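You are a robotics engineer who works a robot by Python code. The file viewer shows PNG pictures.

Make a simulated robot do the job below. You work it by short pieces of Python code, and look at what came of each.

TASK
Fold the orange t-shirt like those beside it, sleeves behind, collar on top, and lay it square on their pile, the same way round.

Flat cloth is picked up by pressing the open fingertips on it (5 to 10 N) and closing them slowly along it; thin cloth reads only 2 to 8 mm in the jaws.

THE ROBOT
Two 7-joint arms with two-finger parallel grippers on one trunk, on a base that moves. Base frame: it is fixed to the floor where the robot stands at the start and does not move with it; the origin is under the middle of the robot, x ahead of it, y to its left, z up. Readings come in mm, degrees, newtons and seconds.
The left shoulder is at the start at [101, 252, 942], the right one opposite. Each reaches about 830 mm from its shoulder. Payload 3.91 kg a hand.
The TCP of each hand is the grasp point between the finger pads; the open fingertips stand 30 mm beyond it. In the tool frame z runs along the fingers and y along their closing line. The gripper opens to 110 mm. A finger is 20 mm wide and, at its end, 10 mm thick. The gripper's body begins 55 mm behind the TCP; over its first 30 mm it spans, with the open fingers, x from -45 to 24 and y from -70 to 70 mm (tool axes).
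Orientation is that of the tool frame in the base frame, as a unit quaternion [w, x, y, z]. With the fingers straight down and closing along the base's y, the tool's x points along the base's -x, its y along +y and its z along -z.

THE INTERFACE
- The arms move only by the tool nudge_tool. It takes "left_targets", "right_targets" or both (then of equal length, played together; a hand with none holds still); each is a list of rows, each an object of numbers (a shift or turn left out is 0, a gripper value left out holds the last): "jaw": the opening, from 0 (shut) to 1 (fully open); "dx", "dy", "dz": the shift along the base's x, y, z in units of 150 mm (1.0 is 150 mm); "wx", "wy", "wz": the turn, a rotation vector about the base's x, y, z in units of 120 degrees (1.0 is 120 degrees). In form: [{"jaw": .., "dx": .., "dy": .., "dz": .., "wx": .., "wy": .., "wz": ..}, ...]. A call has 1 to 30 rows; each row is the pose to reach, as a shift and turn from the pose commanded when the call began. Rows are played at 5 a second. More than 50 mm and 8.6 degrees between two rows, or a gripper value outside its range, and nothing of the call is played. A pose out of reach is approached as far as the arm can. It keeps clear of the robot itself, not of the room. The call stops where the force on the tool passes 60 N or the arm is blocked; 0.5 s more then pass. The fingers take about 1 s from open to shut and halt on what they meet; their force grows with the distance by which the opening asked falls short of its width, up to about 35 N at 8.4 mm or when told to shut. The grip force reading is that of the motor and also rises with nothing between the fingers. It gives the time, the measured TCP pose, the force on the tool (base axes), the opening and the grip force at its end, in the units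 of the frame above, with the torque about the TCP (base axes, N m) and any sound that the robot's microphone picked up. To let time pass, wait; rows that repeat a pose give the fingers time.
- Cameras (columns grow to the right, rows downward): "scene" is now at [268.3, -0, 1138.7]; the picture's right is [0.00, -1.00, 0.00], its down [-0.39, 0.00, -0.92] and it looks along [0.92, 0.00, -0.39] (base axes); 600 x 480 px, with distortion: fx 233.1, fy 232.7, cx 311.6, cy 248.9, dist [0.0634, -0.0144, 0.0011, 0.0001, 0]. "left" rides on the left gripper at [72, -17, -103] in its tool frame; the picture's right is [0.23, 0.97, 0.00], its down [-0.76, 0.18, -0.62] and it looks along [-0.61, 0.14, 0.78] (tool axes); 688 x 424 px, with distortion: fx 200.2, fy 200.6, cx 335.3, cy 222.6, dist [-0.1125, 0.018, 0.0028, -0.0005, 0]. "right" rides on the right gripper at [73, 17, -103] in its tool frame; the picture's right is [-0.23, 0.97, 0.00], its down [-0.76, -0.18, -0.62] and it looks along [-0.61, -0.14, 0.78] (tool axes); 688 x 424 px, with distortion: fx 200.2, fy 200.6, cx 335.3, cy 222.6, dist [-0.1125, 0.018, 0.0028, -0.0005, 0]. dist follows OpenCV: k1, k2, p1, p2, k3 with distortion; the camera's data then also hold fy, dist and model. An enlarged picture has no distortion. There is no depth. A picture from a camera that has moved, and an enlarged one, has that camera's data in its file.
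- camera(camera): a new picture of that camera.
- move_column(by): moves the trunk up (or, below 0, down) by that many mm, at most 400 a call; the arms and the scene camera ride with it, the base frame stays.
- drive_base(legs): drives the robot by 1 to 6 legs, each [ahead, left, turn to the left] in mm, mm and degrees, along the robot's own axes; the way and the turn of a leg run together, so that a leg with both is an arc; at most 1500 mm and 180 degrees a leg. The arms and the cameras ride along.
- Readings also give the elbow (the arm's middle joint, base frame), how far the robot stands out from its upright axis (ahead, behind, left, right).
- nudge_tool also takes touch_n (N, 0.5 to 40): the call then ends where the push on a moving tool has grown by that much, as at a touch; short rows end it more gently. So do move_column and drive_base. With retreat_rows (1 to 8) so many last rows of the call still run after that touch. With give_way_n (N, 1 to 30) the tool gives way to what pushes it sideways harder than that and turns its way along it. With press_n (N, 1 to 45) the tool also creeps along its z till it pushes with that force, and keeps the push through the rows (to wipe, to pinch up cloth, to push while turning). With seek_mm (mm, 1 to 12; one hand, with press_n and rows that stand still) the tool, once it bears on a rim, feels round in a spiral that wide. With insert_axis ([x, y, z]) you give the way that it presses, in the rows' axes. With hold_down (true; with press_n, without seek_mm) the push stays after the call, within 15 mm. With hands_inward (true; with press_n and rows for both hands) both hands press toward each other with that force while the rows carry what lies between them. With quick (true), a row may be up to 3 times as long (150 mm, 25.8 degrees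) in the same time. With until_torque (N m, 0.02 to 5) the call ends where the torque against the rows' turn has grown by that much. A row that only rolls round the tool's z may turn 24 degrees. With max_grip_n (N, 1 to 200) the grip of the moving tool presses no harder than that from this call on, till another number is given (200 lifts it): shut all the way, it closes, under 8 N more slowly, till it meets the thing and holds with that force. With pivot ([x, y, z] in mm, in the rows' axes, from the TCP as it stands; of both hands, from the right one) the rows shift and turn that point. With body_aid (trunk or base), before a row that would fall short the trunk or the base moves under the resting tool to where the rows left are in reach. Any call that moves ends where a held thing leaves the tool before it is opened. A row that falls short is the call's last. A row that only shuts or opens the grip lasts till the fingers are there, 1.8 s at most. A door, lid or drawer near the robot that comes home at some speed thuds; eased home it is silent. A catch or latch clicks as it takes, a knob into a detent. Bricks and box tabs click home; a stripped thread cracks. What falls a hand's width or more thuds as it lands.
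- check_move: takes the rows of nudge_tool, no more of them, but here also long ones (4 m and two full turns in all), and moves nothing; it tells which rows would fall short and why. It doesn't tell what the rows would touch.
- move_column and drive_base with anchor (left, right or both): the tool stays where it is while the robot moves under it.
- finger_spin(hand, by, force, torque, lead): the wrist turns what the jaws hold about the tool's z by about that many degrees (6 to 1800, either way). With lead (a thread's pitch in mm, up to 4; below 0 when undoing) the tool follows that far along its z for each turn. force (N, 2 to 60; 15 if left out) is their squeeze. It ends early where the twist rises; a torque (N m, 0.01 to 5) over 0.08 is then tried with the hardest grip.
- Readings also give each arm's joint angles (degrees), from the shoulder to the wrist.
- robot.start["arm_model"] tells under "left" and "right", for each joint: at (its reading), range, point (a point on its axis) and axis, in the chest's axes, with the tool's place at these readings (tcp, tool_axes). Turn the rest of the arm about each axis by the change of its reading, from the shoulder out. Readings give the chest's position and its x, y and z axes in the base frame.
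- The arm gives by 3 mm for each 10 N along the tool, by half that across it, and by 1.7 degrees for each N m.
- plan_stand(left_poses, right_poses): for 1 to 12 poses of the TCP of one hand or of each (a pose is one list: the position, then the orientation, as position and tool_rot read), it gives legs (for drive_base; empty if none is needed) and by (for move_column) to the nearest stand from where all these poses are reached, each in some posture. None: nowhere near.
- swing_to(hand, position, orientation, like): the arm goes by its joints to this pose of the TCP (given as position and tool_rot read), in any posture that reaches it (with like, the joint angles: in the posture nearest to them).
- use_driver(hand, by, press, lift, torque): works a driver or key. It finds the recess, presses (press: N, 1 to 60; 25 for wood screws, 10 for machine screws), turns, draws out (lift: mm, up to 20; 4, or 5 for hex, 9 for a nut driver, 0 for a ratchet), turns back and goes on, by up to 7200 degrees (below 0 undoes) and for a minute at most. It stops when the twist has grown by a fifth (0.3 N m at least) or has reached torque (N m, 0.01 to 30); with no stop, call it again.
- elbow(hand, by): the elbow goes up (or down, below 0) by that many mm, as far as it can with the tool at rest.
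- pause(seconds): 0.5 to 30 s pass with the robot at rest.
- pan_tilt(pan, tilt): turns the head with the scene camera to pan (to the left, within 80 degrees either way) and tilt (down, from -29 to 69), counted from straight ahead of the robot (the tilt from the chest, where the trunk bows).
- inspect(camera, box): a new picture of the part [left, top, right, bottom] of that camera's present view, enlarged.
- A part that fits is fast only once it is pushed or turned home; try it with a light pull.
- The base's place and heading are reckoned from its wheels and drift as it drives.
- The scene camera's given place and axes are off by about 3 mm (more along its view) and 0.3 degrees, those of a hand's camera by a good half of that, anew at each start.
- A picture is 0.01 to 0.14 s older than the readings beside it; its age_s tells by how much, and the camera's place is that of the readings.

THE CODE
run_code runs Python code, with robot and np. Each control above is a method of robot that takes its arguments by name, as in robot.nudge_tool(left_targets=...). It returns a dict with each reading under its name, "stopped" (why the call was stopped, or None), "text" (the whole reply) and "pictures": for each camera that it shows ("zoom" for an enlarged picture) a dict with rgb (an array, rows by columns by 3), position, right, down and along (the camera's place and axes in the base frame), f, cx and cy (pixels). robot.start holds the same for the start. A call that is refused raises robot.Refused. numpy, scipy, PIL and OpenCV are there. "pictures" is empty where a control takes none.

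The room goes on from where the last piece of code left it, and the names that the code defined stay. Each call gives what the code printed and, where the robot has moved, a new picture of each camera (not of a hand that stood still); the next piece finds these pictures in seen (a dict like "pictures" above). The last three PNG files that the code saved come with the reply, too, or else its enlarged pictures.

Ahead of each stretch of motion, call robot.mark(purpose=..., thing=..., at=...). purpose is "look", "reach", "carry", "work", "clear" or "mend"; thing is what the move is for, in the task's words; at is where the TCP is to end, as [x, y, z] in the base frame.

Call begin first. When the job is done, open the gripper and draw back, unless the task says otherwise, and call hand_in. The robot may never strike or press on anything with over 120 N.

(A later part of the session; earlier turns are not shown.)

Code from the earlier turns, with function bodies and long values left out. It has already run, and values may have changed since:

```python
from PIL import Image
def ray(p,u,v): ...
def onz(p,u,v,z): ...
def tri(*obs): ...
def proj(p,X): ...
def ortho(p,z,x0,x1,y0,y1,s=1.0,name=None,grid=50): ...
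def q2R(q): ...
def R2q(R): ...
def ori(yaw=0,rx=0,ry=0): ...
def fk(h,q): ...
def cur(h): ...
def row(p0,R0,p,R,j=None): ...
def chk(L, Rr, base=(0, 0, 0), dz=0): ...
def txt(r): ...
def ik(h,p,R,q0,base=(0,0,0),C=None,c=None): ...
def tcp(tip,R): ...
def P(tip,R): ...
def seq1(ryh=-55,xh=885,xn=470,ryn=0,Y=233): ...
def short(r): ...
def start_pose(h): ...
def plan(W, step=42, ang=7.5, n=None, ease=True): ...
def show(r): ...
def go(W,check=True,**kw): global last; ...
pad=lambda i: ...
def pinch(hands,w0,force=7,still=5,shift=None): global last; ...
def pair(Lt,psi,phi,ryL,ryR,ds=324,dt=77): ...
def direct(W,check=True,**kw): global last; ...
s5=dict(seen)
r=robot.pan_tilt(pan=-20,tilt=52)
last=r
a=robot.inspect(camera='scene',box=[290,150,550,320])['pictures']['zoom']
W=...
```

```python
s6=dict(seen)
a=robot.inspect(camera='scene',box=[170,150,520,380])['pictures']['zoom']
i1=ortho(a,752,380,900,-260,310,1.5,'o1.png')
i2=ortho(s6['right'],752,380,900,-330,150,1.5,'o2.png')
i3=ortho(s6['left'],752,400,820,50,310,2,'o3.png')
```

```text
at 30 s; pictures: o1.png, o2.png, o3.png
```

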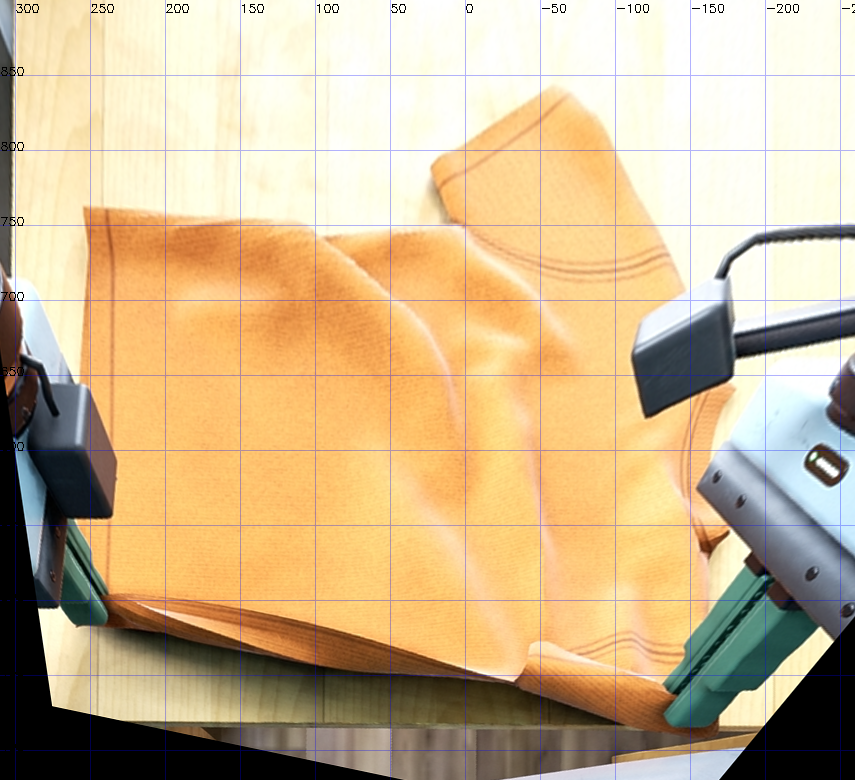

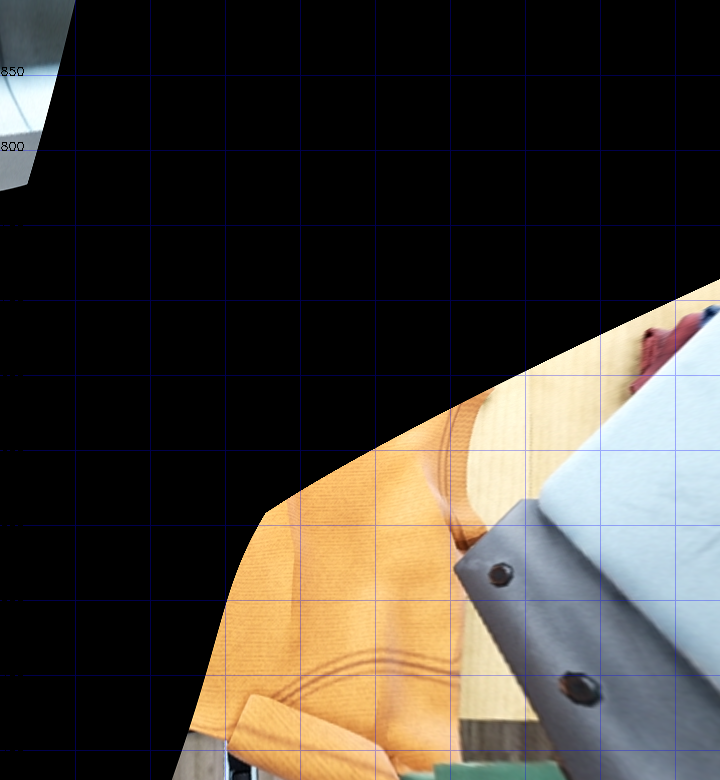

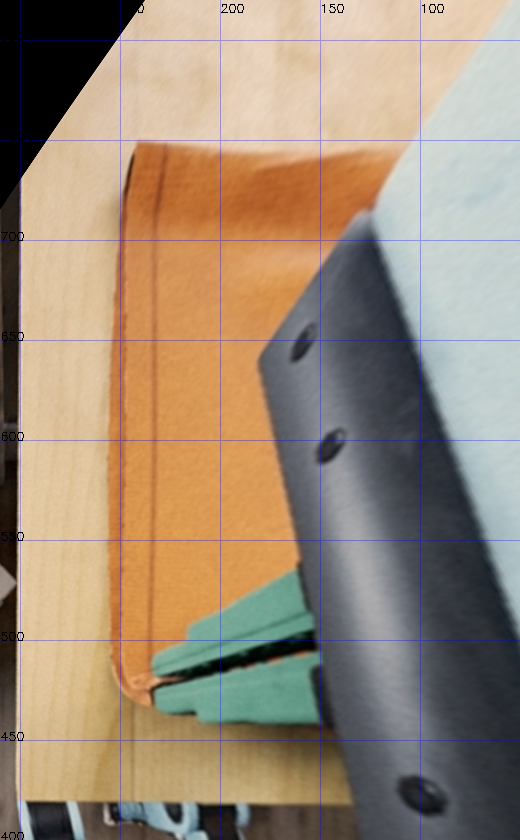

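```python
RW=[(450,840,32),(495,848,28),(540,836,24),(578,806,19),(598,779,15),(604,762,12)]
LW=[(488,778,12),(497,780,12),(506,778,12),(513,773,12),(518,767,12),(520,761,12)]
W={'left':[P([x,235,z],ori(-90,ry=r_)) for x,z,r_ in LW],'right':[P([x,-93,z],ori(-90,ry=r_)) for x,z,r_ in RW]}
robot.mark(purpose='work',thing='orange t-shirt (fold the near side and sleeve onto the back)',at=[float(x) for x in W['right'][-1][0]])
go(W,step=26,ang=6)
```

```text
10 rows
t 32.7 stopped: None
left tcp [526.5 235.3 791.3] tip [520.3 235.3 761.9] F [0.2, -0.5, 0.8] w 3.4 g 34.8 q [131.  26. -86. 112. 105. -96. -11.]
right tcp [610.4 -92.7 791. ] tip [604.1 -92.9 761.7] F [0.0, 0.3, 0.4] w 2.7 g 34.7 q [131.  56. -86. 113. -76. 100. -23.]
left joints allow a turn about the tool's z of [160.0, -200.0]
right joints allow a turn about the tool's z of [200.0, -150.0]
at 33 s; pictures: scene, right, left
```

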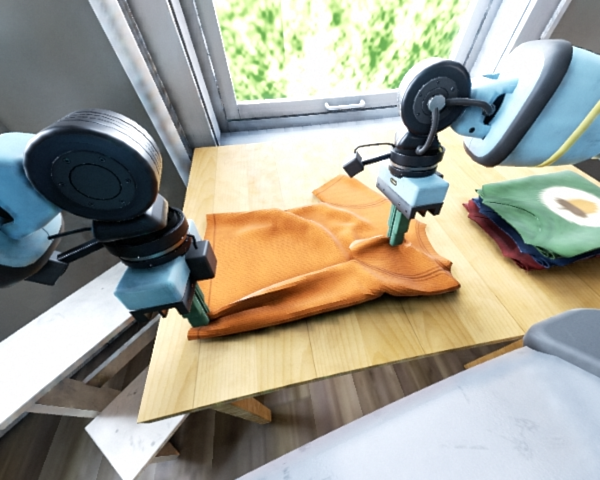

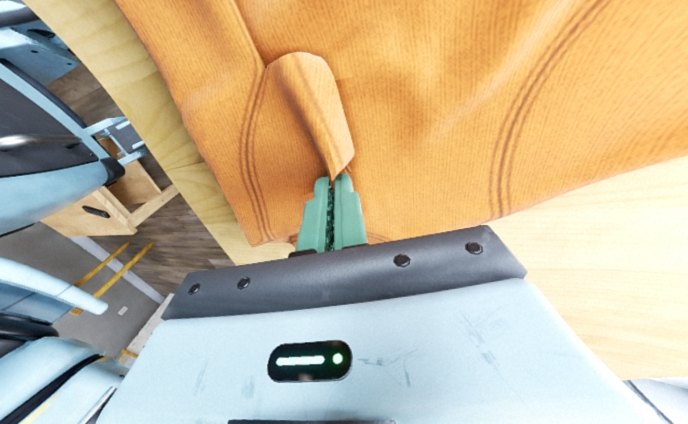

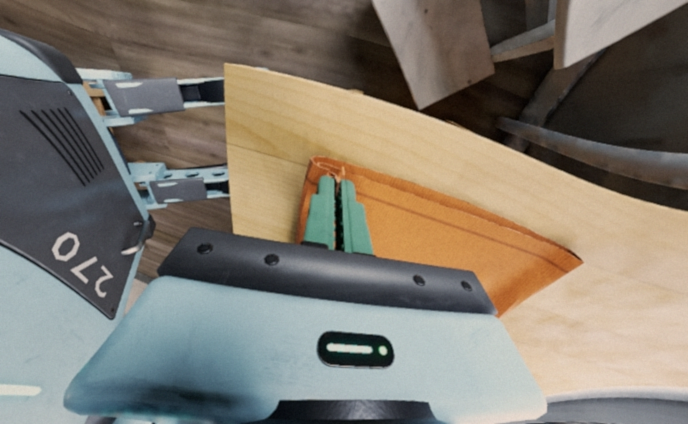

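```python
s7=dict(seen)
a=robot.inspect(camera='scene',box=[170,150,480,360])['pictures']['zoom']
c=robot.inspect(camera='left',box=[270,130,410,250])['pictures']['zoom']
Image.fromarray(a['rgb']).save('a.png');Image.fromarray(c['rgb']).save('c.png')
i1=ortho(a,757,440,880,-230,310,1.6,'o1.png')
print(onz(s7['left'],310,158,756).round(0),onz(s7['left'],298,240,756).round(0))
for uv in[(133,10),(180,115),(250,245)]:print(onz(s7['right'],*uv,758).round(0))
```

```text
[495. 252. 756.] [496. 167. 756.]
[510.  44. 758.]
[498. -15. 758.]
[ 484. -158.  758.]
at 33 s; pictures: a.png, c.png, o1.png
```

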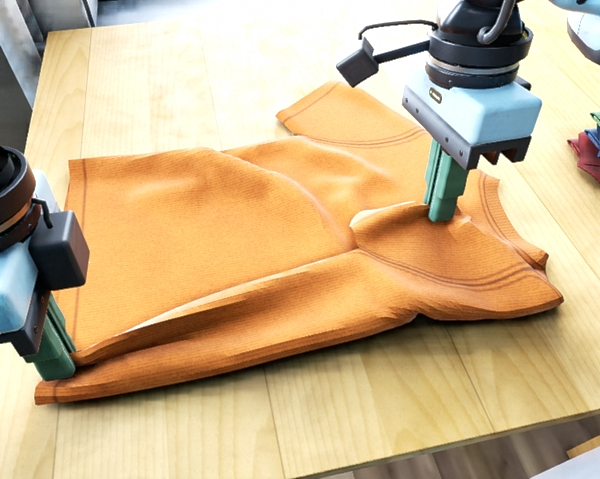

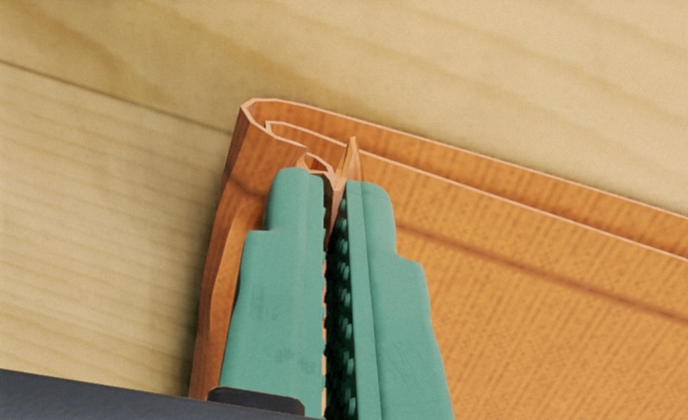

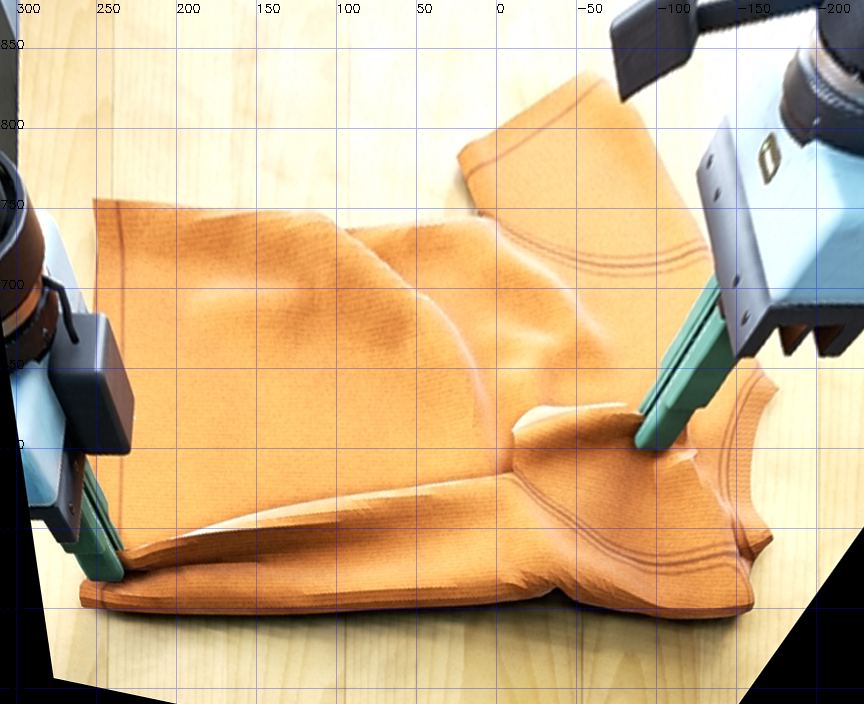

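```python
robot.mark(purpose='clear',thing='orange t-shirt (near side)',at=[640,-93,830])
LW=[(523,759,10,10),(528,758,8,19),(533,757,6,28),(538,757,5,37),(541,758,4,42),(543,770,3,42),(548,795,2,42)]
RW=[(607,761,10,10),(612,760,8,19),(617,760,6,28),(622,760,5,37),(625,761,4,42),(627,774,3,42),(632,800,2,42)]
direct({'left':[P([x,235,z],ori(-90,ry=r_))+(j,) for x,z,r_,j in LW],'right':[P([x,-93,z],ori(-90,ry=r_))+(j,) for x,z,r_,j in RW]})
robot.mark(purpose='reach',thing='orange t-shirt (far hem corner and far sleeve)',at=[803,-65,830])
go({'left':[P([600,234,825],ori(-90)),P([720,231,805],ori(-90))],'right':[P([690,-84,828],ori(-90)),P([803,-65,800],ori(-90))]})
```

```text
t 34.9 stopped: None
left tcp [548.7 235.1 824.5] tip [547.6 235.1 794.5] F [-0.2, -0.3, 0.0] w 42.6 g 0.1 q [136.  26. -85. 113. 101. -95. -11.]
right tcp [633.1 -93.4 830.2] tip [632.  -93.5 800.2] F [0.2, -0.2, -0.1] w 41.8 g 0.0 q [136.  56. -85. 114. -80.  99. -23.]
left joints allow a turn about the tool's z of [160.0, -190.0]
right joints allow a turn about the tool's z of [190.0, -150.0]
6 rows
t 36.7 stopped: None
left tcp [720.1 231.2 835.3] tip [720.1 231.2 805.3] F [-0.7, 0.1, 0.2] w 42.6 g 0.1 q [136.  11. -87.  69.  95. -97. -40.]
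right tcp [803.1 -64.7 830.4] tip [803.2 -64.6 800.4] F [-0.1, -0.4, 0.0] w 41.8 g 0.1 q [134.  34. -86.  69. -88.  98. -46.]
left joints allow a turn about the tool's z of [130.0, -210.0]
right joints allow a turn about the tool's z of [220.0, -120.0]
at 37 s; pictures: scene, right, left
```

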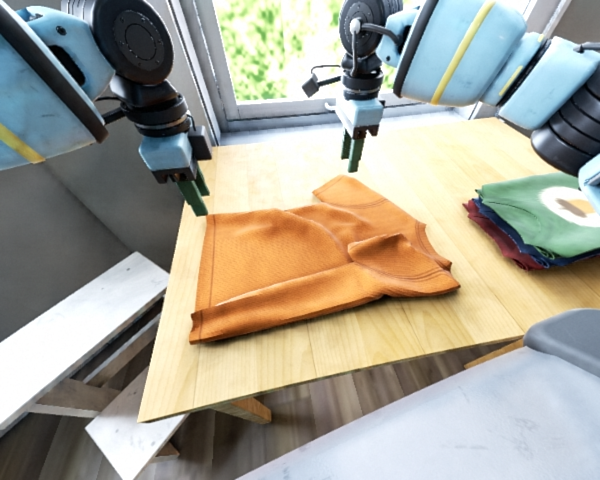

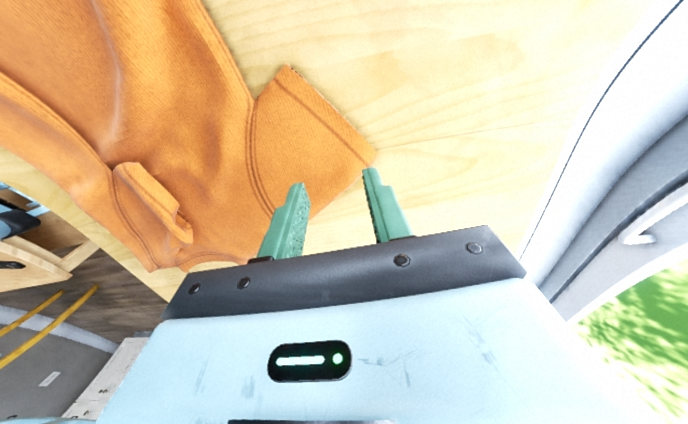

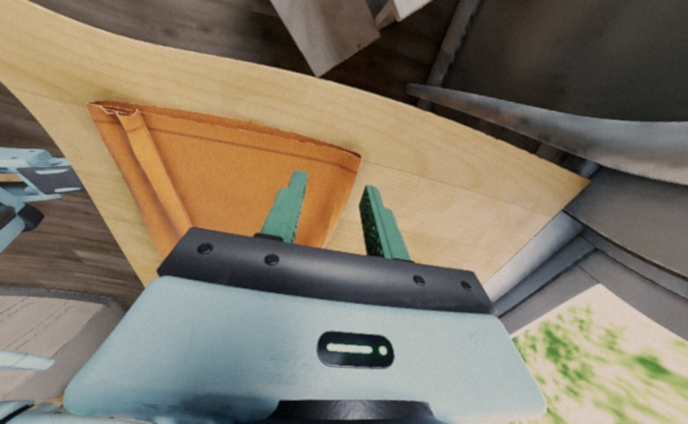

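```python
s8=dict(seen)
a=robot.inspect(camera='scene',box=[170,150,480,360])['pictures']['zoom']
b=robot.inspect(camera='right',box=[80,40,420,280])['pictures']['zoom']
c=robot.inspect(camera='left',box=[70,80,400,260])['pictures']['zoom']
print('hem far',tri((s8['scene'],206,215),(s8['left'],361,156),(s7['left'],583,263)))
print('cuff low',tri((s8['scene'],312,192),(s8['right'],287,65)))
print('cuff top',tri((s8['scene'],341,175),(s8['right'],377,158)))
print(onz(s8['right'],377,158,751).round(1))
Image.fromarray(a['rgb']).save('a.png');Image.fromarray(b['rgb']).save('b.png');Image.fromarray(c['rgb']).save('c.png')
```

```text
hem far (array([739.7, 247. , 763.1]), [np.float64(4.8), np.float64(1.3), np.float64(5.0)])
cuff low (array([787.8,  22.4, 753.3]), [np.float64(0.4), np.float64(0.4)])
cuff top (array([844.1, -65.7, 748.9]), [np.float64(2.8), np.float64(2.8)])
[843.8 -67.8 751. ]
at 37 s; pictures: a.png, b.png, c.png
```

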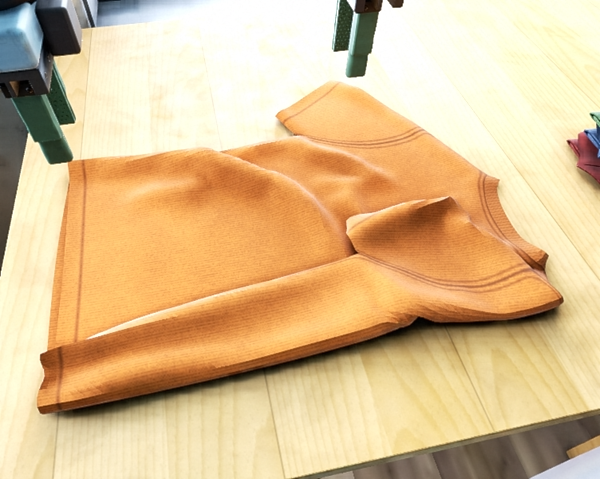

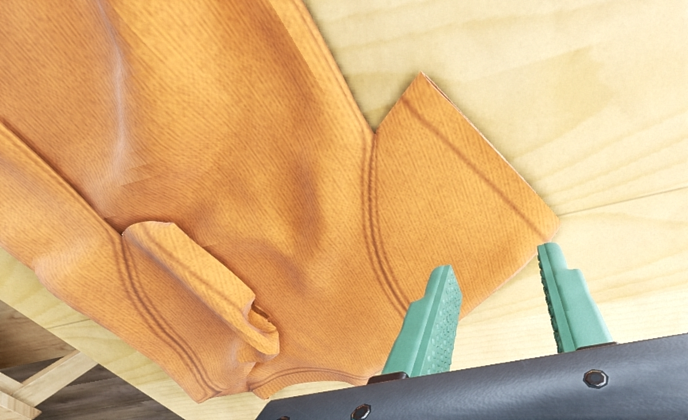

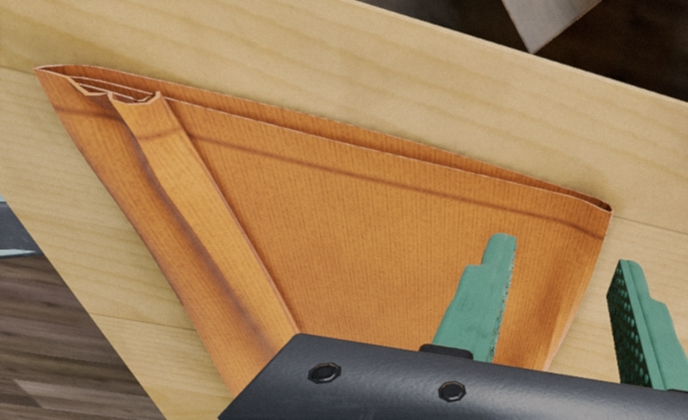

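```python
a=robot.inspect(camera='scene',box=[335,210,470,310])['pictures']['zoom']
b=robot.inspect(camera='right',box=[90,140,240,280])['pictures']['zoom']
Image.fromarray(a['rgb']).save('a.png');Image.fromarray(b['rgb']).save('b.png')
d=robot.inspect(camera='scene',box=[170,150,480,360])['pictures']['zoom']
ortho(d,755,440,880,-230,310,1.6,'o1.png')
```

```text
at 37 s; pictures: a.png, b.png, o1.png
```

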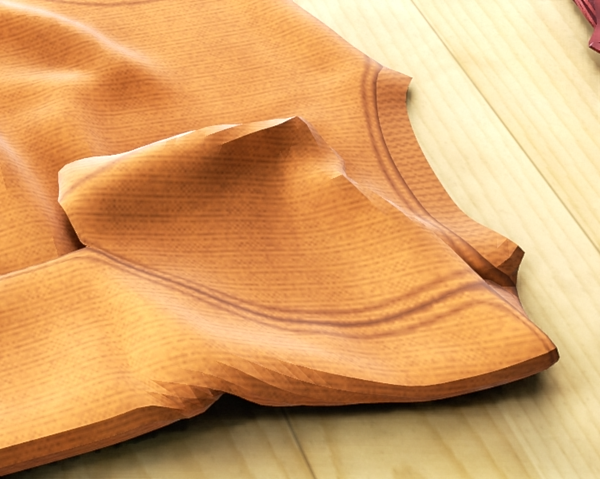

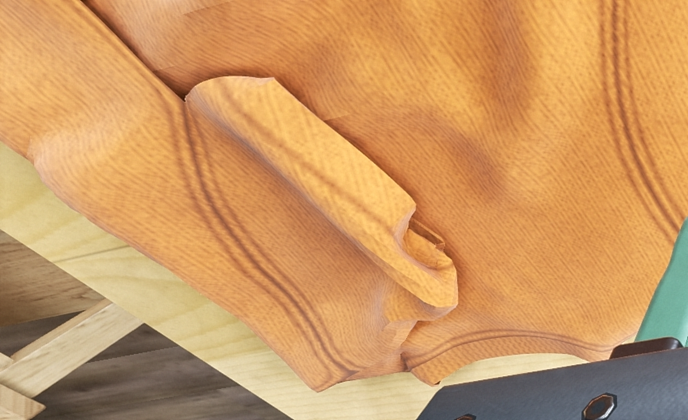

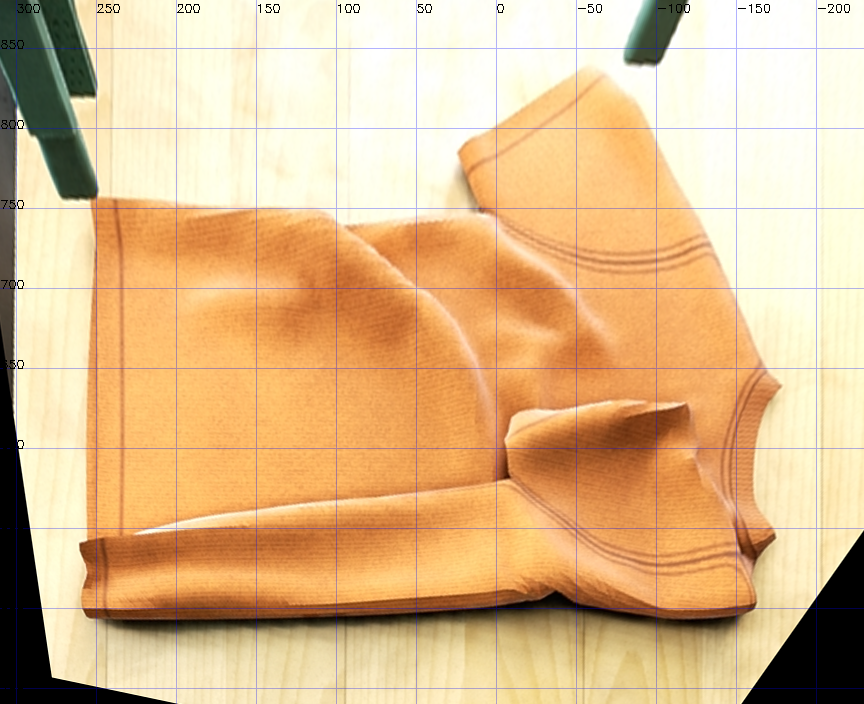

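```python
robot.mark(purpose='reach',thing='orange t-shirt (far hem corner and far sleeve)',at=[812,-66,780])
ok=go({'left':[P([724,231,756],ori(-90))+(33,)],'right':[P([811.5,-66,756],ori(-90))+(33,)]},n=4)
if ok and not ok['stopped']:
    pinch(['left','right'],33,still=4,shift={'left':[-14,0,0],'right':[-14,0,0]})
    a=robot.inspect(camera='left',box=[250,110,430,250])['pictures']['zoom']
    b=robot.inspect(camera='right',box=[240,100,440,250])['pictures']['zoom']
```

```text
4 rows
t 38.0 stopped: None
left tcp [724.3 230.7 785.9] tip [724.3 230.7 755.9] F [-0.5, 0.3, 0.3] w 34.6 g 0.1 q [132.  11. -89.  69.  92. -92. -40.]
right tcp [811.2 -65.5 785.2] tip [811.2 -65.5 755.2] F [-0.4, 0.1, -0.2] w 35.0 g 0.0 q [130.  34. -87.  68. -90.  94. -48.]
left joints allow a turn about the tool's z of [130.0, -210.0]
right joints allow a turn about the tool's z of [220.0, -120.0]
t 40.6 stopped: None
left tcp [710.5 230.4 777.5] tip [710.5 230.3 747.5] F [1.3, -0.1, 5.3] w 3.4 g 34.7 q [131.  13. -89.  74.  92. -92. -37.]
right tcp [798.1 -65.4 779. ] tip [798.4 -65.2 749. ] F [2.3, -0.1, 8.1] w 2.3 g 35.5 q [130.  36. -87.  73. -91.  93. -45.]
left_mean force [1.56, 0.2, 6.5]
right_mean force [1.98, -0.54, 7.07]
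left joints allow a turn about the tool's z of [130.0, -210.0]
right joints allow a turn about the tool's z of [210.0, -120.0]
at 41 s; pictures: scene, right, left, 109_zoom.png, 110_zoom.png
```

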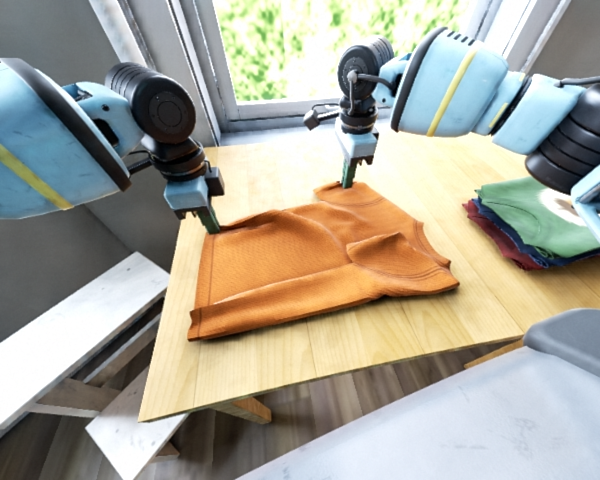

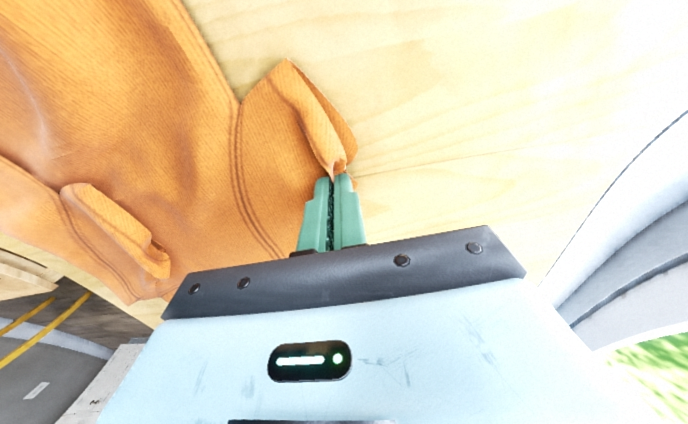

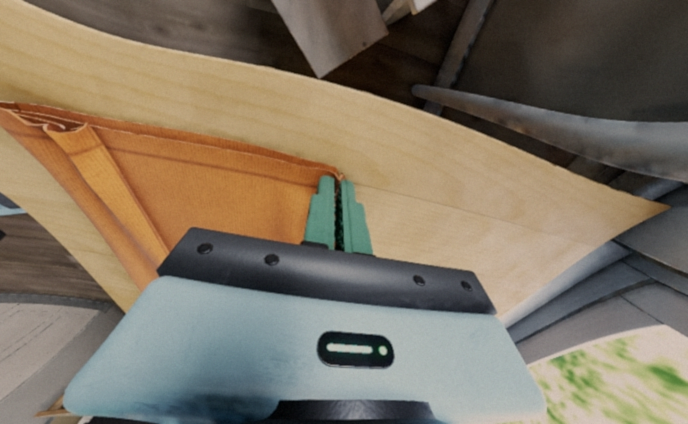

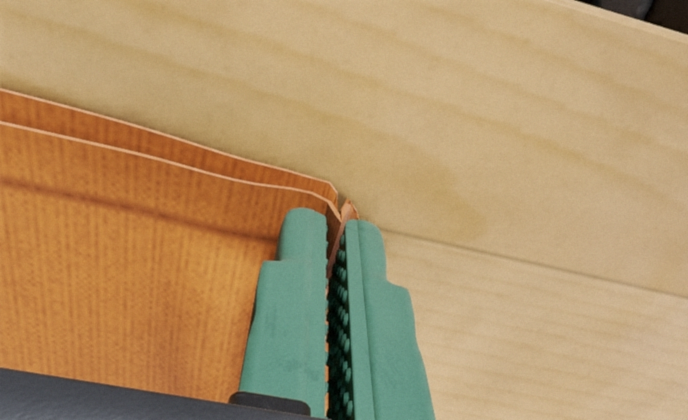

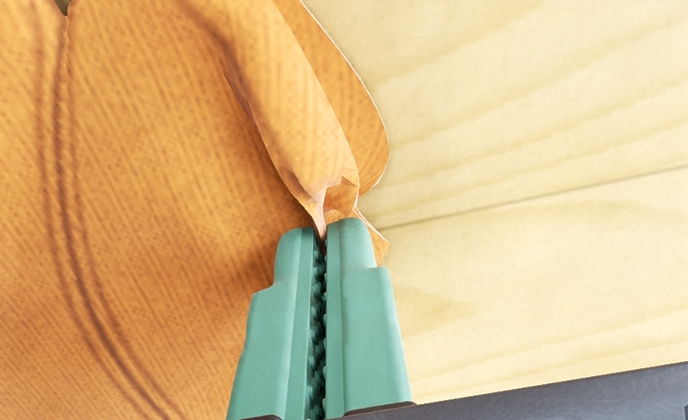

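```python
RW=[(795,-76,765,0),(782,-84,788,-2),(755,-85,818,-5),(715,-85,842,-8),(670,-85,850,-11),(625,-85,838,-14),(592,-85,812,-17),(573,-85,789,-18),(567,-85,774,-18)]
LW=[(710,233,756,0),(706,234,764,-3),(698,234,773,-8),(686,234,780,-13),(673,234,782,-18),(661,234,780,-23),(651,234,774,-28),(646,234,768,-32),(643,234,763,-34)]
W={'left':[P([x,y,z],ori(-90,ry=r_)) for x,y,z,r_ in LW],'right':[P([x,y,z],ori(-90,ry=r_)) for x,y,z,r_ in RW]}
robot.mark(purpose='work',thing='orange t-shirt (fold the far side and sleeve onto the back)',at=[float(x) for x in W['right'][-1][0]])
go(W,step=24,ang=6)
```

```text
15 rows
t 44.2 stopped: None
left tcp [625.8 234.3 783.9] tip [642.6 234.4 759. ] F [-0.6, 0.3, -1.1] w 3.0 g 35.5 q [133.  28. -95. 122.  58. -84.  -1.]
right tcp [558.  -85.3 797.9] tip [567.  -85.3 769.3] F [-0.1, 0.4, 0.0] w 2.3 g 34.8 q [ 132.   64.  -84.  144. -100.   93.   -3.]
left joints allow a turn about the tool's z of [190.0, -200.0]
right joints allow a turn about the tool's z of [170.0, -170.0]
at 44 s; pictures: scene, right, left
```

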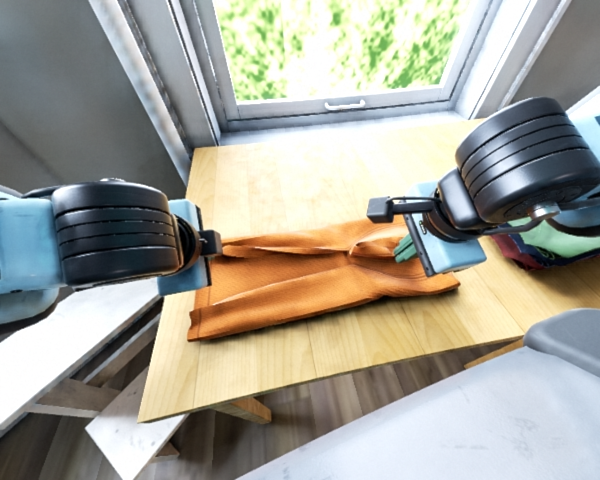

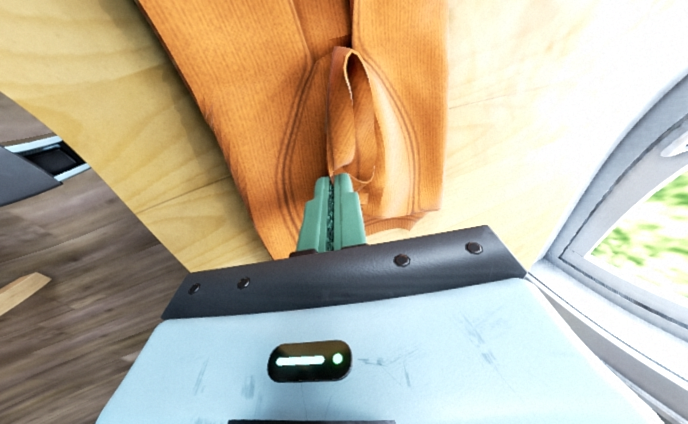

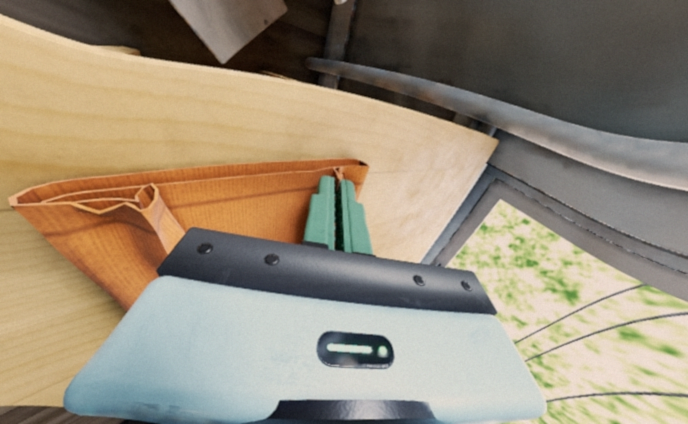

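```python
s9=dict(seen)
a=robot.inspect(camera='scene',box=[170,190,480,360])['pictures']['zoom']
b=robot.inspect(camera='right',box=[130,0,490,280])['pictures']['zoom']
Image.fromarray(b['rgb']).save('b.png')
ortho(a,758,450,760,-230,310,1.6,'o1.png')
ortho(b,760,450,760,-230,120,1.6,'o2.png')
print([onz(s9['left'],*uv,755).round(0) for uv in[(9,200),(368,165),(358,215)]])
print([onz(s9['right'],*uv,760).round(0) for uv in[(448,5),(446,110),(441,208),(422,212),(272,258),(205,120)]])
```

```text
[array([493., 250., 755.]), array([673., 253., 755.]), array([683., 199., 755.])]
[array([673.,  12., 760.]), array([675., -55., 760.]), array([ 678., -156.,  760.]), array([ 653., -151.,  760.]), array([ 497., -135.,  760.]), array([504., -16., 760.])]
at 45 s; pictures: b.png, o1.png, o2.png
```

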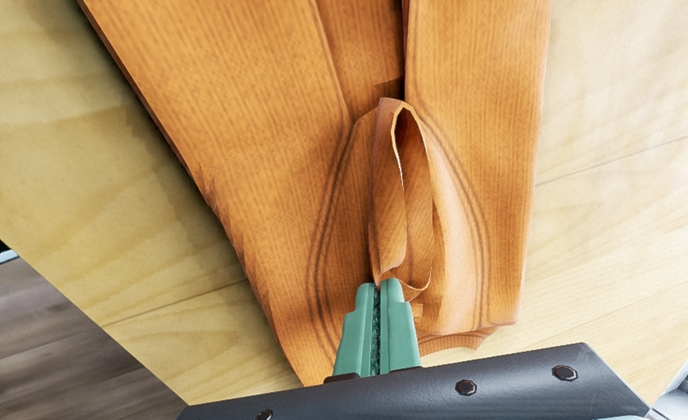

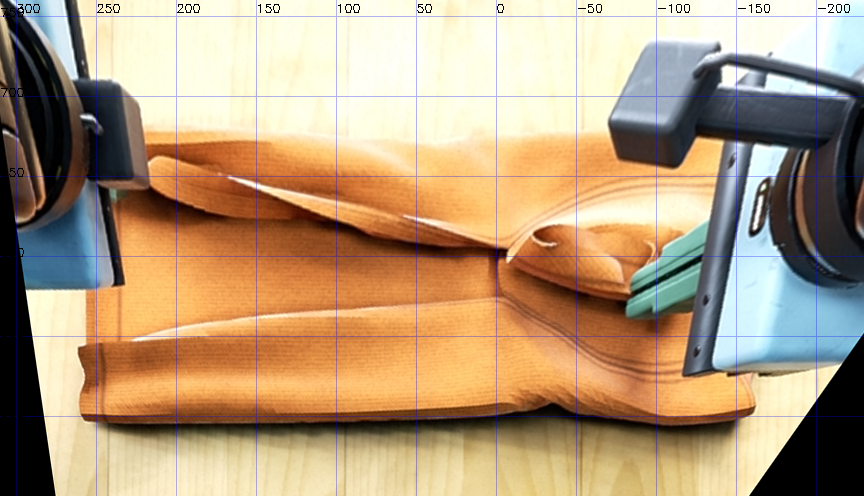

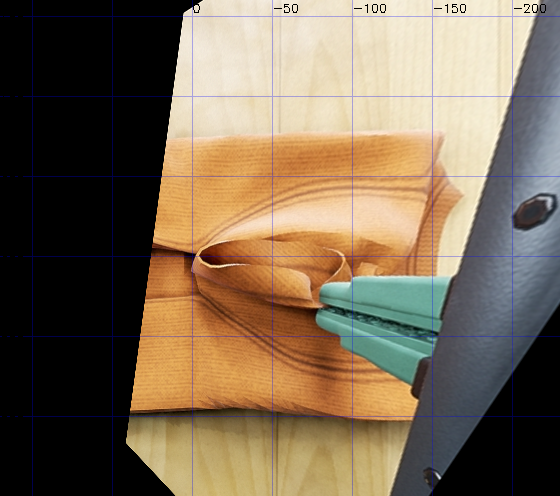

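```python
robot.mark(purpose='clear',thing='orange t-shirt (far side)',at=[520,-85,850])
LW=[(642,760,-30,9),(640,761,-23,16),(635,761,-16,22),(623,760,-9,22),(609,759,-3,22),(597,760,0,22),(591,776,0,22),(588,810,0,22),(588,835,0,22)]
RW=[(567,770,-15,9),(567,771,-10,16),(563,772,-4,22),(551,772,2,22),(536,772,8,22),(522,773,12,22),(517,790,12,22),(518,820,12,22),(522,845,12,22)]
direct({'left':[P([x,234,z],ori(-90,ry=r_))+(j,) for x,z,r_,j in LW],'right':[P([x,-83,z],ori(-90,ry=r_))+(j,) for x,z,r_,j in RW]})
s10=dict(seen)
a=robot.inspect(camera='scene',box=[170,190,480,360])['pictures']['zoom']
b=robot.inspect(camera='right',box=[260,0,560,230])['pictures']['zoom']
c=robot.inspect(camera='left',box=[190,90,480,270])['pictures']['zoom']
```

```text
t 46.8 stopped: None
left tcp [587.9 234.4 865.2] tip [587.9 234.5 835.2] F [-0.3, -0.2, 0.0] w 22.0 g 0.1 q [140.  24. -84. 104. 102. -98. -17.]
right tcp [526.9 -83.9 875.3] tip [520.9 -84.  845.9] F [0.0, -0.2, -0.5] w 22.0 g 0.1 q [139.  58. -78. 127. -61. 105.  -8.]
left joints allow a turn about the tool's z of [150.0, -200.0]
right joints allow a turn about the tool's z of [190.0, -170.0]
at 47 s; pictures: scene, right, left, 119_zoom.png, 120_zoom.png, 121_zoom.png
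```

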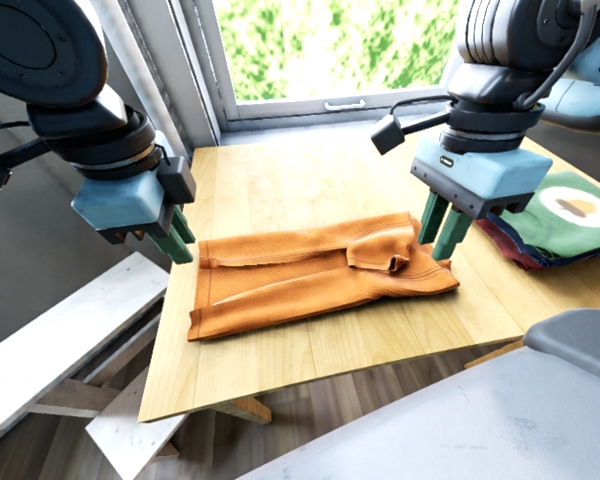

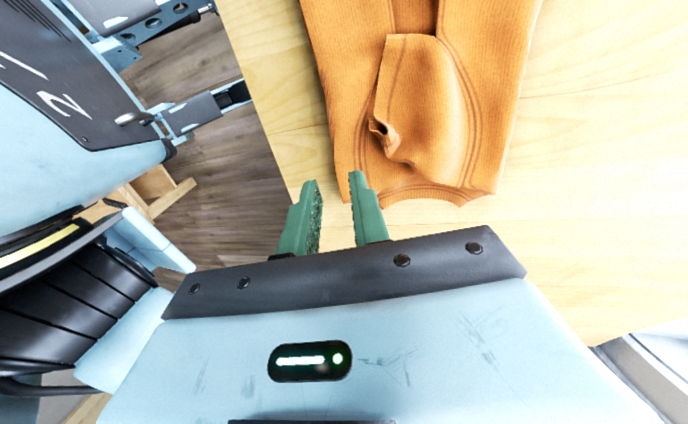

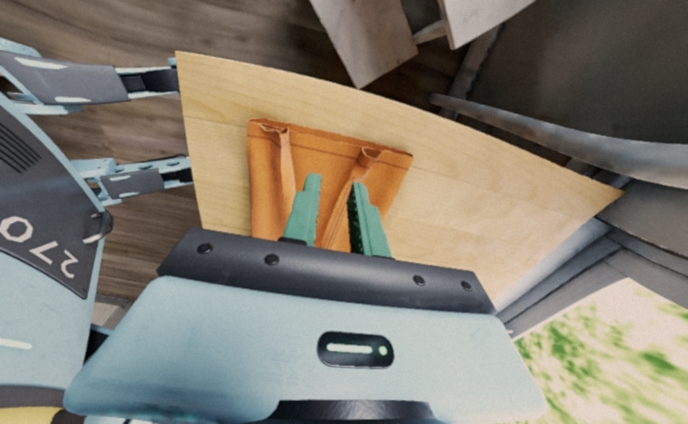

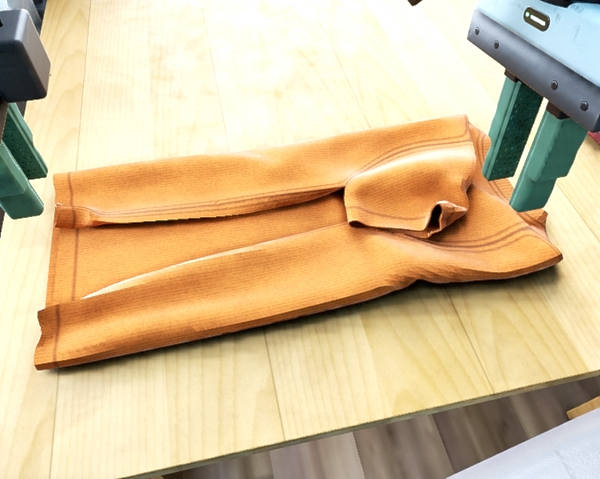

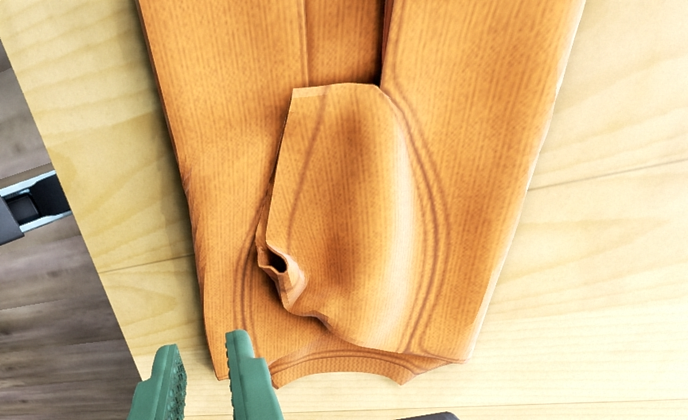

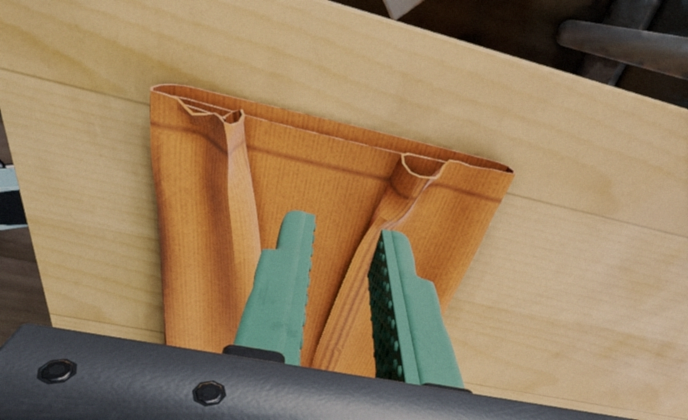

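```python
print('cuff lo',tri((a,345,182),(b,377,86)),'cuff corner',tri((a,347,221),(b,294,88)),'ruck',tri((a,441,203),(b,286,268)))
print('far shoulder',tri((a,465,115),(b,467,360)),'near shoulder',tri((a,562,257),(b,218,380)),'collar near',tri((a,547,212),(b,276,388)))
def seq2(far='left',h=1050,yD=-515,vf=8,vn=-8,rxl=(6,10,0,-10,-25,-35),rxr=(6,20,25,20,0,-20),yawf=-180):
    pts=[(-140,752),(-300,950),(yD,h),(-520,972),(-400,945),(-312,825)]
    out={}
    for hand,rx in(('left',rxl),('right',rxr)):
        isfar=(hand==far);x=657 if isfar else 518;yaw=yawf if isfar else 0;v=vf if isfar else vn
        out[hand]=[P([x,-140 + (120 if hand=='left' and isfar else 0),850],ori((yaw-90)/2,0,v))]+[P([x,y,z],ori(yaw,r_,v)) for (y,z),r_ in zip(pts,rx)]
    return out['left'],out['right']
for base in [(100,-100,-30),(80,-150,-25),(130,-100,-40),(160,-60,-50),(120,-60,-40),(60,-200,-20),(100,-200,-30),(180,-100,-50),(200,-30,-60)]:
    print(base,short(chk(*seq2(),base=base)))
```

```text
cuff lo (array([603.1,  -1.2, 776.1]), [np.float64(0.2), np.float64(0.2)]) cuff corner (array([569.4,   7. , 766.3]), [np.float64(0.7), np.float64(0.7)]) ruck (array([560.8, -68.4, 782.5]), [np.float64(2.6), np.float64(2.6)])
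far shoulder (array([ 682.7, -160.9,  753. ]), [np.float64(1.7), np.float64(1.7)]) near shoulder (array([ 500. , -153.4,  764.7]), [np.float64(1.2), np.float64(1.2)]) collar near (array([ 547.1, -172.3,  757. ]), [np.float64(1.8), np.float64(1.8)])
(100, -100, -30) left hand would fall short: row 4, 5, 6 (row 4: the arm would meet the robot's body; short by 168.0 mm and 7.0 degrees | right hand would fall short: row 1, 2 (row 1: the arm would meet the robot's body; short by 20.0 mm and 4.0 degrees; the last pose is in reach with the trunk moved by 150.0 mm
(80, -150, -25) left hand would fall short: row 4, 5, 6 (row 4: the arm would meet the robot's body; short by 169.0 mm and 7.0 degrees | right hand would fall short: row 1, 2 (row 1: the arm would meet the robot's body; short by 55.0 mm and 10.0 degrees; the last pose is in reach with the trunk moved by 150.0 mm
(130, -100, -40) left hand would fall short: row 4, 5 (row 4: joint 6 at its end (1 is at the shoulder); short by 89.0 mm and 4.0 degrees | right hand would fall short: row 1, 2, 3 (row 1: the arm would meet the robot's body; short by 121.0 mm and 25.0 degrees
(160, -60, -50) left hand would fall short: row 4, 5 (row 4: joint 6 at its end (1 is at the shoulder); short by 55.0 mm and 2.0 degrees | right hand would fall short: row 1, 2, 3, 4, 5, 7 (row 1: the arm would meet the robot's body; short by 184.0 mm and 40.0 degrees; the last pose is in reach with the trunk moved by 150.0 mm
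(120, -60, -40) left hand would fall short: row 4, 5, 6 (row 4: joint 3, 6 at its end (1 is at the shoulder); short by 130.0 mm and 5.0 degrees | right hand would fall short: row 1, 2, 3, 4 (row 1: the arm would meet the robot's body; short by 58.0 mm and 13.0 degrees; the last pose is in reach with the trunk moved by 150.0 mm
(60, -200, -20) left hand would fall short: row 4, 5, 6 (row 4: joint 6 at its end (1 is at the shoulder); short by 173.0 mm and 7.0 degrees | right hand would fall short: row 1, 2, 3 (row 1: the arm would meet the robot's body; short by 77.0 mm and 13.0 degrees; the last pose is in reach with the trunk moved by 200.0 mm
(100, -200, -30) left hand would fall short: row 4, 5 (row 4: joint 6 at its end (1 is at the shoulder); short by 74.0 mm and 3.0 degrees | right hand would fall short: row 1, 2, 3, 7 (row 1: the arm would meet the robot's body; short by 115.0 mm and 19.0 degrees; the last pose is in reach with the trunk moved by 150.0 mm
(180, -100, -50) left hand would fall short: row 4 (row 4: joint 6 at its end (1 is at the shoulder); short by 7.0 mm and 0.0 degrees | right hand would fall short: row 1, 2, 3, 7 (row 1: the arm would meet the robot's body; short by 236.0 mm and 50.0 degrees; the last pose is in reach with the trunk moved by 100.0 mm
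(200, -30, -60) left hand would fall short: row 1, 2, 4 (row 1: joint 4 at its end (1 is at the shoulder); short by 142.0 mm and 8.0 degrees | right hand would fall short: row 1, 2, 3, 4, 5, 6, 7 (row 1: the arm would meet the robot's body; short by 232.0 mm and 55.0 degrees; the last pose is in reach with the trunk moved by 100.0 mm
at 47 s; pictures: scene
```

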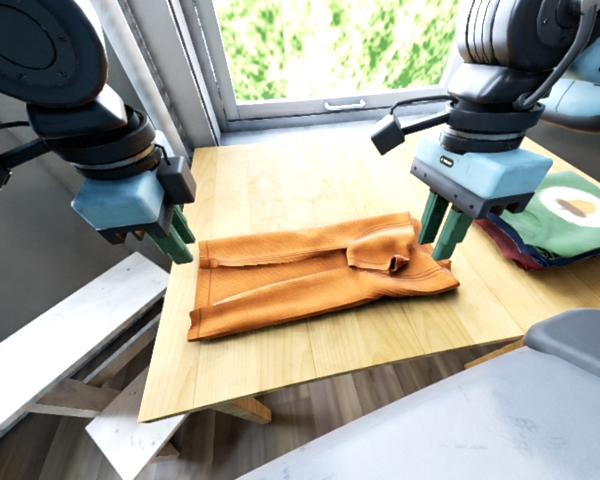

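```python
def seq3(h=1040,vf=6,vn=-8,rxl=(6,5,0,0,-10,-25,-35),rxr=(6,20,25,25,20,0,-20),yawf=-180,y1=-270):
    pts=[(-140,752),(-200,900),(y1,h),(-515,h),(-520,972),(-400,945),(-312,825)]
    out={}
    for hand,rx in(('left',rxl),('right',rxr)):
        isfar=(hand=='left');x=657 if isfar else 518;yaw=yawf if isfar else 0;v=vf if isfar else vn
        out[hand]=[P([x+(60 if isfar else 0),-140 + (140 if isfar else -100),880],ori((yaw-90-43)/2,0,0))]+[P([x,y,z],ori(yaw,r_,v)) for (y,z),r_ in zip(pts,rx)]
    return out['left'],out['right']
for b1 in [(120,100,-30),(150,130,-35),(120,60,-25),(150,150,-45),(100,20,-20),(130,100,-35),(170,170,-45)]:
  for d in (245,):
    b2=(b1[0],b1[1]-d,b1[2])
    print(b1,d,short(chk(*seq3(y1=-515+d),base=[b1]*4+[b2]*4)))
```

```text
(120, 100, -30) 245 left hand would fall short: row 4, 5, 6 (row 4: the arm would meet the robot's body; short by 134.0 mm and 5.0 degrees
(150, 130, -35) 245 left hand would fall short: row 4, 5, 6 (row 4: the arm would meet the robot's body; short by 105.0 mm and 4.0 degrees
(120, 60, -25) 245 left hand would fall short: row 4, 5, 6 (row 4: the arm would meet the robot's body; short by 126.0 mm and 4.0 degrees
(150, 150, -45) 245 left hand would fall short: row 4, 5, 6 (row 4: joint 6 at its end (1 is at the shoulder); short by 48.0 mm and 1.0 degrees | right hand would fall short: row 8 (row 8: the arm would meet the robot's body; short by 7.0 mm and 1.0 degrees; the last pose is in reach with the trunk moved by 150.0 mm
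(100, 20, -20) 245 left hand would fall short: row 4, 5, 6 (row 4: the arm would meet the robot's body; short by 141.0 mm and 5.0 degrees
(130, 100, -35) 245 left hand would fall short: row 4, 5, 6 (row 4: the arm would meet the robot's body; short by 74.0 mm and 2.0 degrees
(170, 170, -45) 245 left hand would fall short: row 4, 5, 6 (row 4: joint 6 at its end (1 is at the shoulder); short by 62.0 mm and 2.0 degrees
at 47 s; pictures: scene
```

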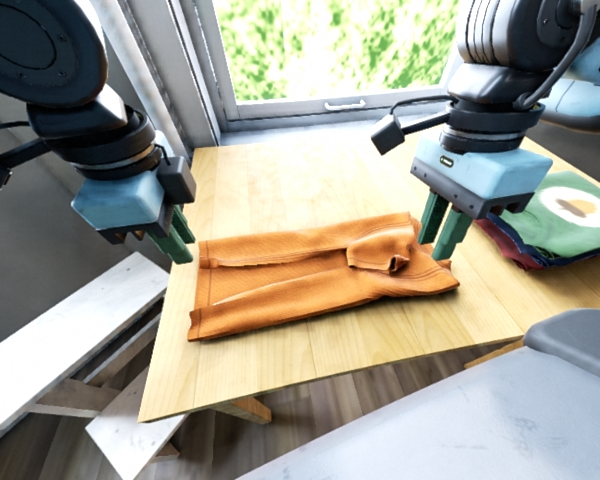

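```python
for b1 in [(120,100,-30),(130,100,-35),(116,105,-35),(130,120,-40),(110,60,-30)]:
  for d in (245,300):
    b2=(b1[0],b1[1]-d,b1[2])
    print(b1,d,short(chk(*seq3(h=1060,y1=-515+d,rxl=(6,-12,-32,-32,-30,-30,-35),rxr=(6,5,0,0,0,-10,-20)),base=[b1]*4+[b2]*4)))
```

```text
(120, 100, -30) 245 every row is in reach
(120, 100, -30) 300 right hand would fall short: row 7, 8 (row 7: the arm would meet the robot's body; short by 40.0 mm and 3.0 degrees; the last pose is in reach with the trunk moved by 150.0 mm
(130, 100, -35) 245 every row is in reach
(130, 100, -35) 300 right hand would fall short: row 7, 8 (row 7: the arm would meet the robot's body; short by 67.0 mm and 6.0 degrees; the last pose is in reach with the trunk moved by 150.0 mm
(116, 105, -35) 245 every row is in reach
(116, 105, -35) 300 right hand would fall short: row 7, 8 (row 7: the arm would meet the robot's body; short by 51.0 mm and 5.0 degrees; the last pose is in reach with the trunk moved by 200.0 mm
(130, 120, -40) 245 right hand would fall short: row 8 (row 8: the arm would meet the robot's body; short by 14.0 mm and 1.0 degrees; the last pose is in reach with the trunk moved by 150.0 mm
(130, 120, -40) 300 right hand would fall short: row 7, 8 (row 7: the arm would meet the robot's body; short by 64.0 mm and 6.0 degrees; no clear posture reaches the last pose from here; it does with the base 0.0 mm ahead and 100.0 to the left; it does with the tool turned by [20.0, 22.0, 4.0] degrees about the base axes
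(110, 60, -30) 245 right hand would fall short: row 7, 8 (row 7: the arm would meet the robot's body; short by 11.0 mm and 1.0 degrees; the last pose is in reach with the trunk moved by 150.0 mm
(110, 60, -30) 300 right hand would fall short: row 7, 8 (row 7: the arm would meet the robot's body; short by 75.0 mm and 6.0 degrees; no clear posture reaches the last pose from here; it does with the base 0.0 mm ahead and 100.0 to the left; it does with the tool turned by [23.0, 18.0, 4.0] degrees about the base axes
at 47 s; pictures: scene
```

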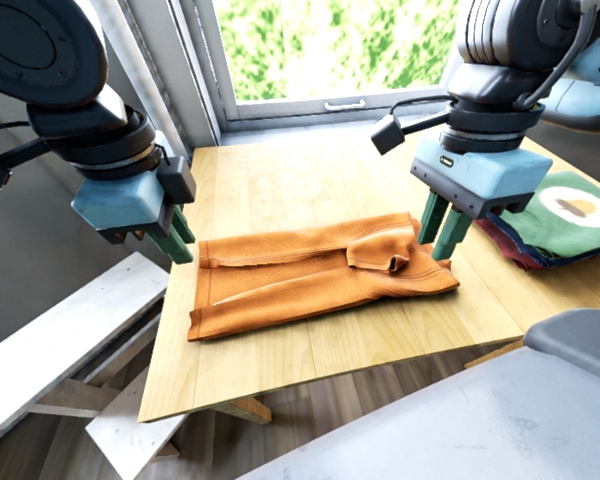

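```python
robot.mark(purpose='reach',thing='orange t-shirt (sleeves and shoulders)',at=[610,-62,830])
last=robot.drive_base(legs=[[0,0,-41]]);show(last);print(last['robot x, y, heading'])
s11=dict(seen)
go({'left':[P([610,-62,812],ori(-180,0,3))+(46,)],'right':[P([455,-205,830],ori(-20,4,-8))+(34,)]},ang=8)
```

```text
t 48.9 stopped: None
left tcp [ 556.7 -109.9  865.6] tip [ 556.8 -109.8  835.6] F [-0.4, 0.0, -0.1] w 22.0 g 0.1 q [140.  24. -84. 104. 102. -98. -17.]
right tcp [ 301.2 -308.   874.7] tip [ 296.7 -304.   845.3] F [-0.4, -0.2, 0.0] w 22.0 g 0.1 q [139.  58. -78. 127. -61. 105.  -8.]
[114.7, 104.7, -33.1]
16 rows
t 52.5 stopped: None
left tcp [611.5 -61.2 841.8] tip [610.  -61.2 811.8] F [-0.5, 0.1, 0.4] w 45.2 g 0.1 q [ 133.   34.  -80.  105.  100. -100.  -74.]
right tcp [ 451.4 -206.4  859.5] tip [ 455.6 -204.3  829.9] F [-0.1, -0.4, 0.0] w 34.2 g 0.0 q [ 133.   31.  -75.  118.  -83.   95. -106.]
left joints allow a turn about the tool's z of [90.0, -250.0]
right joints allow a turn about the tool's z of [280.0, -60.0]
at 53 s; pictures: scene, right, left
```

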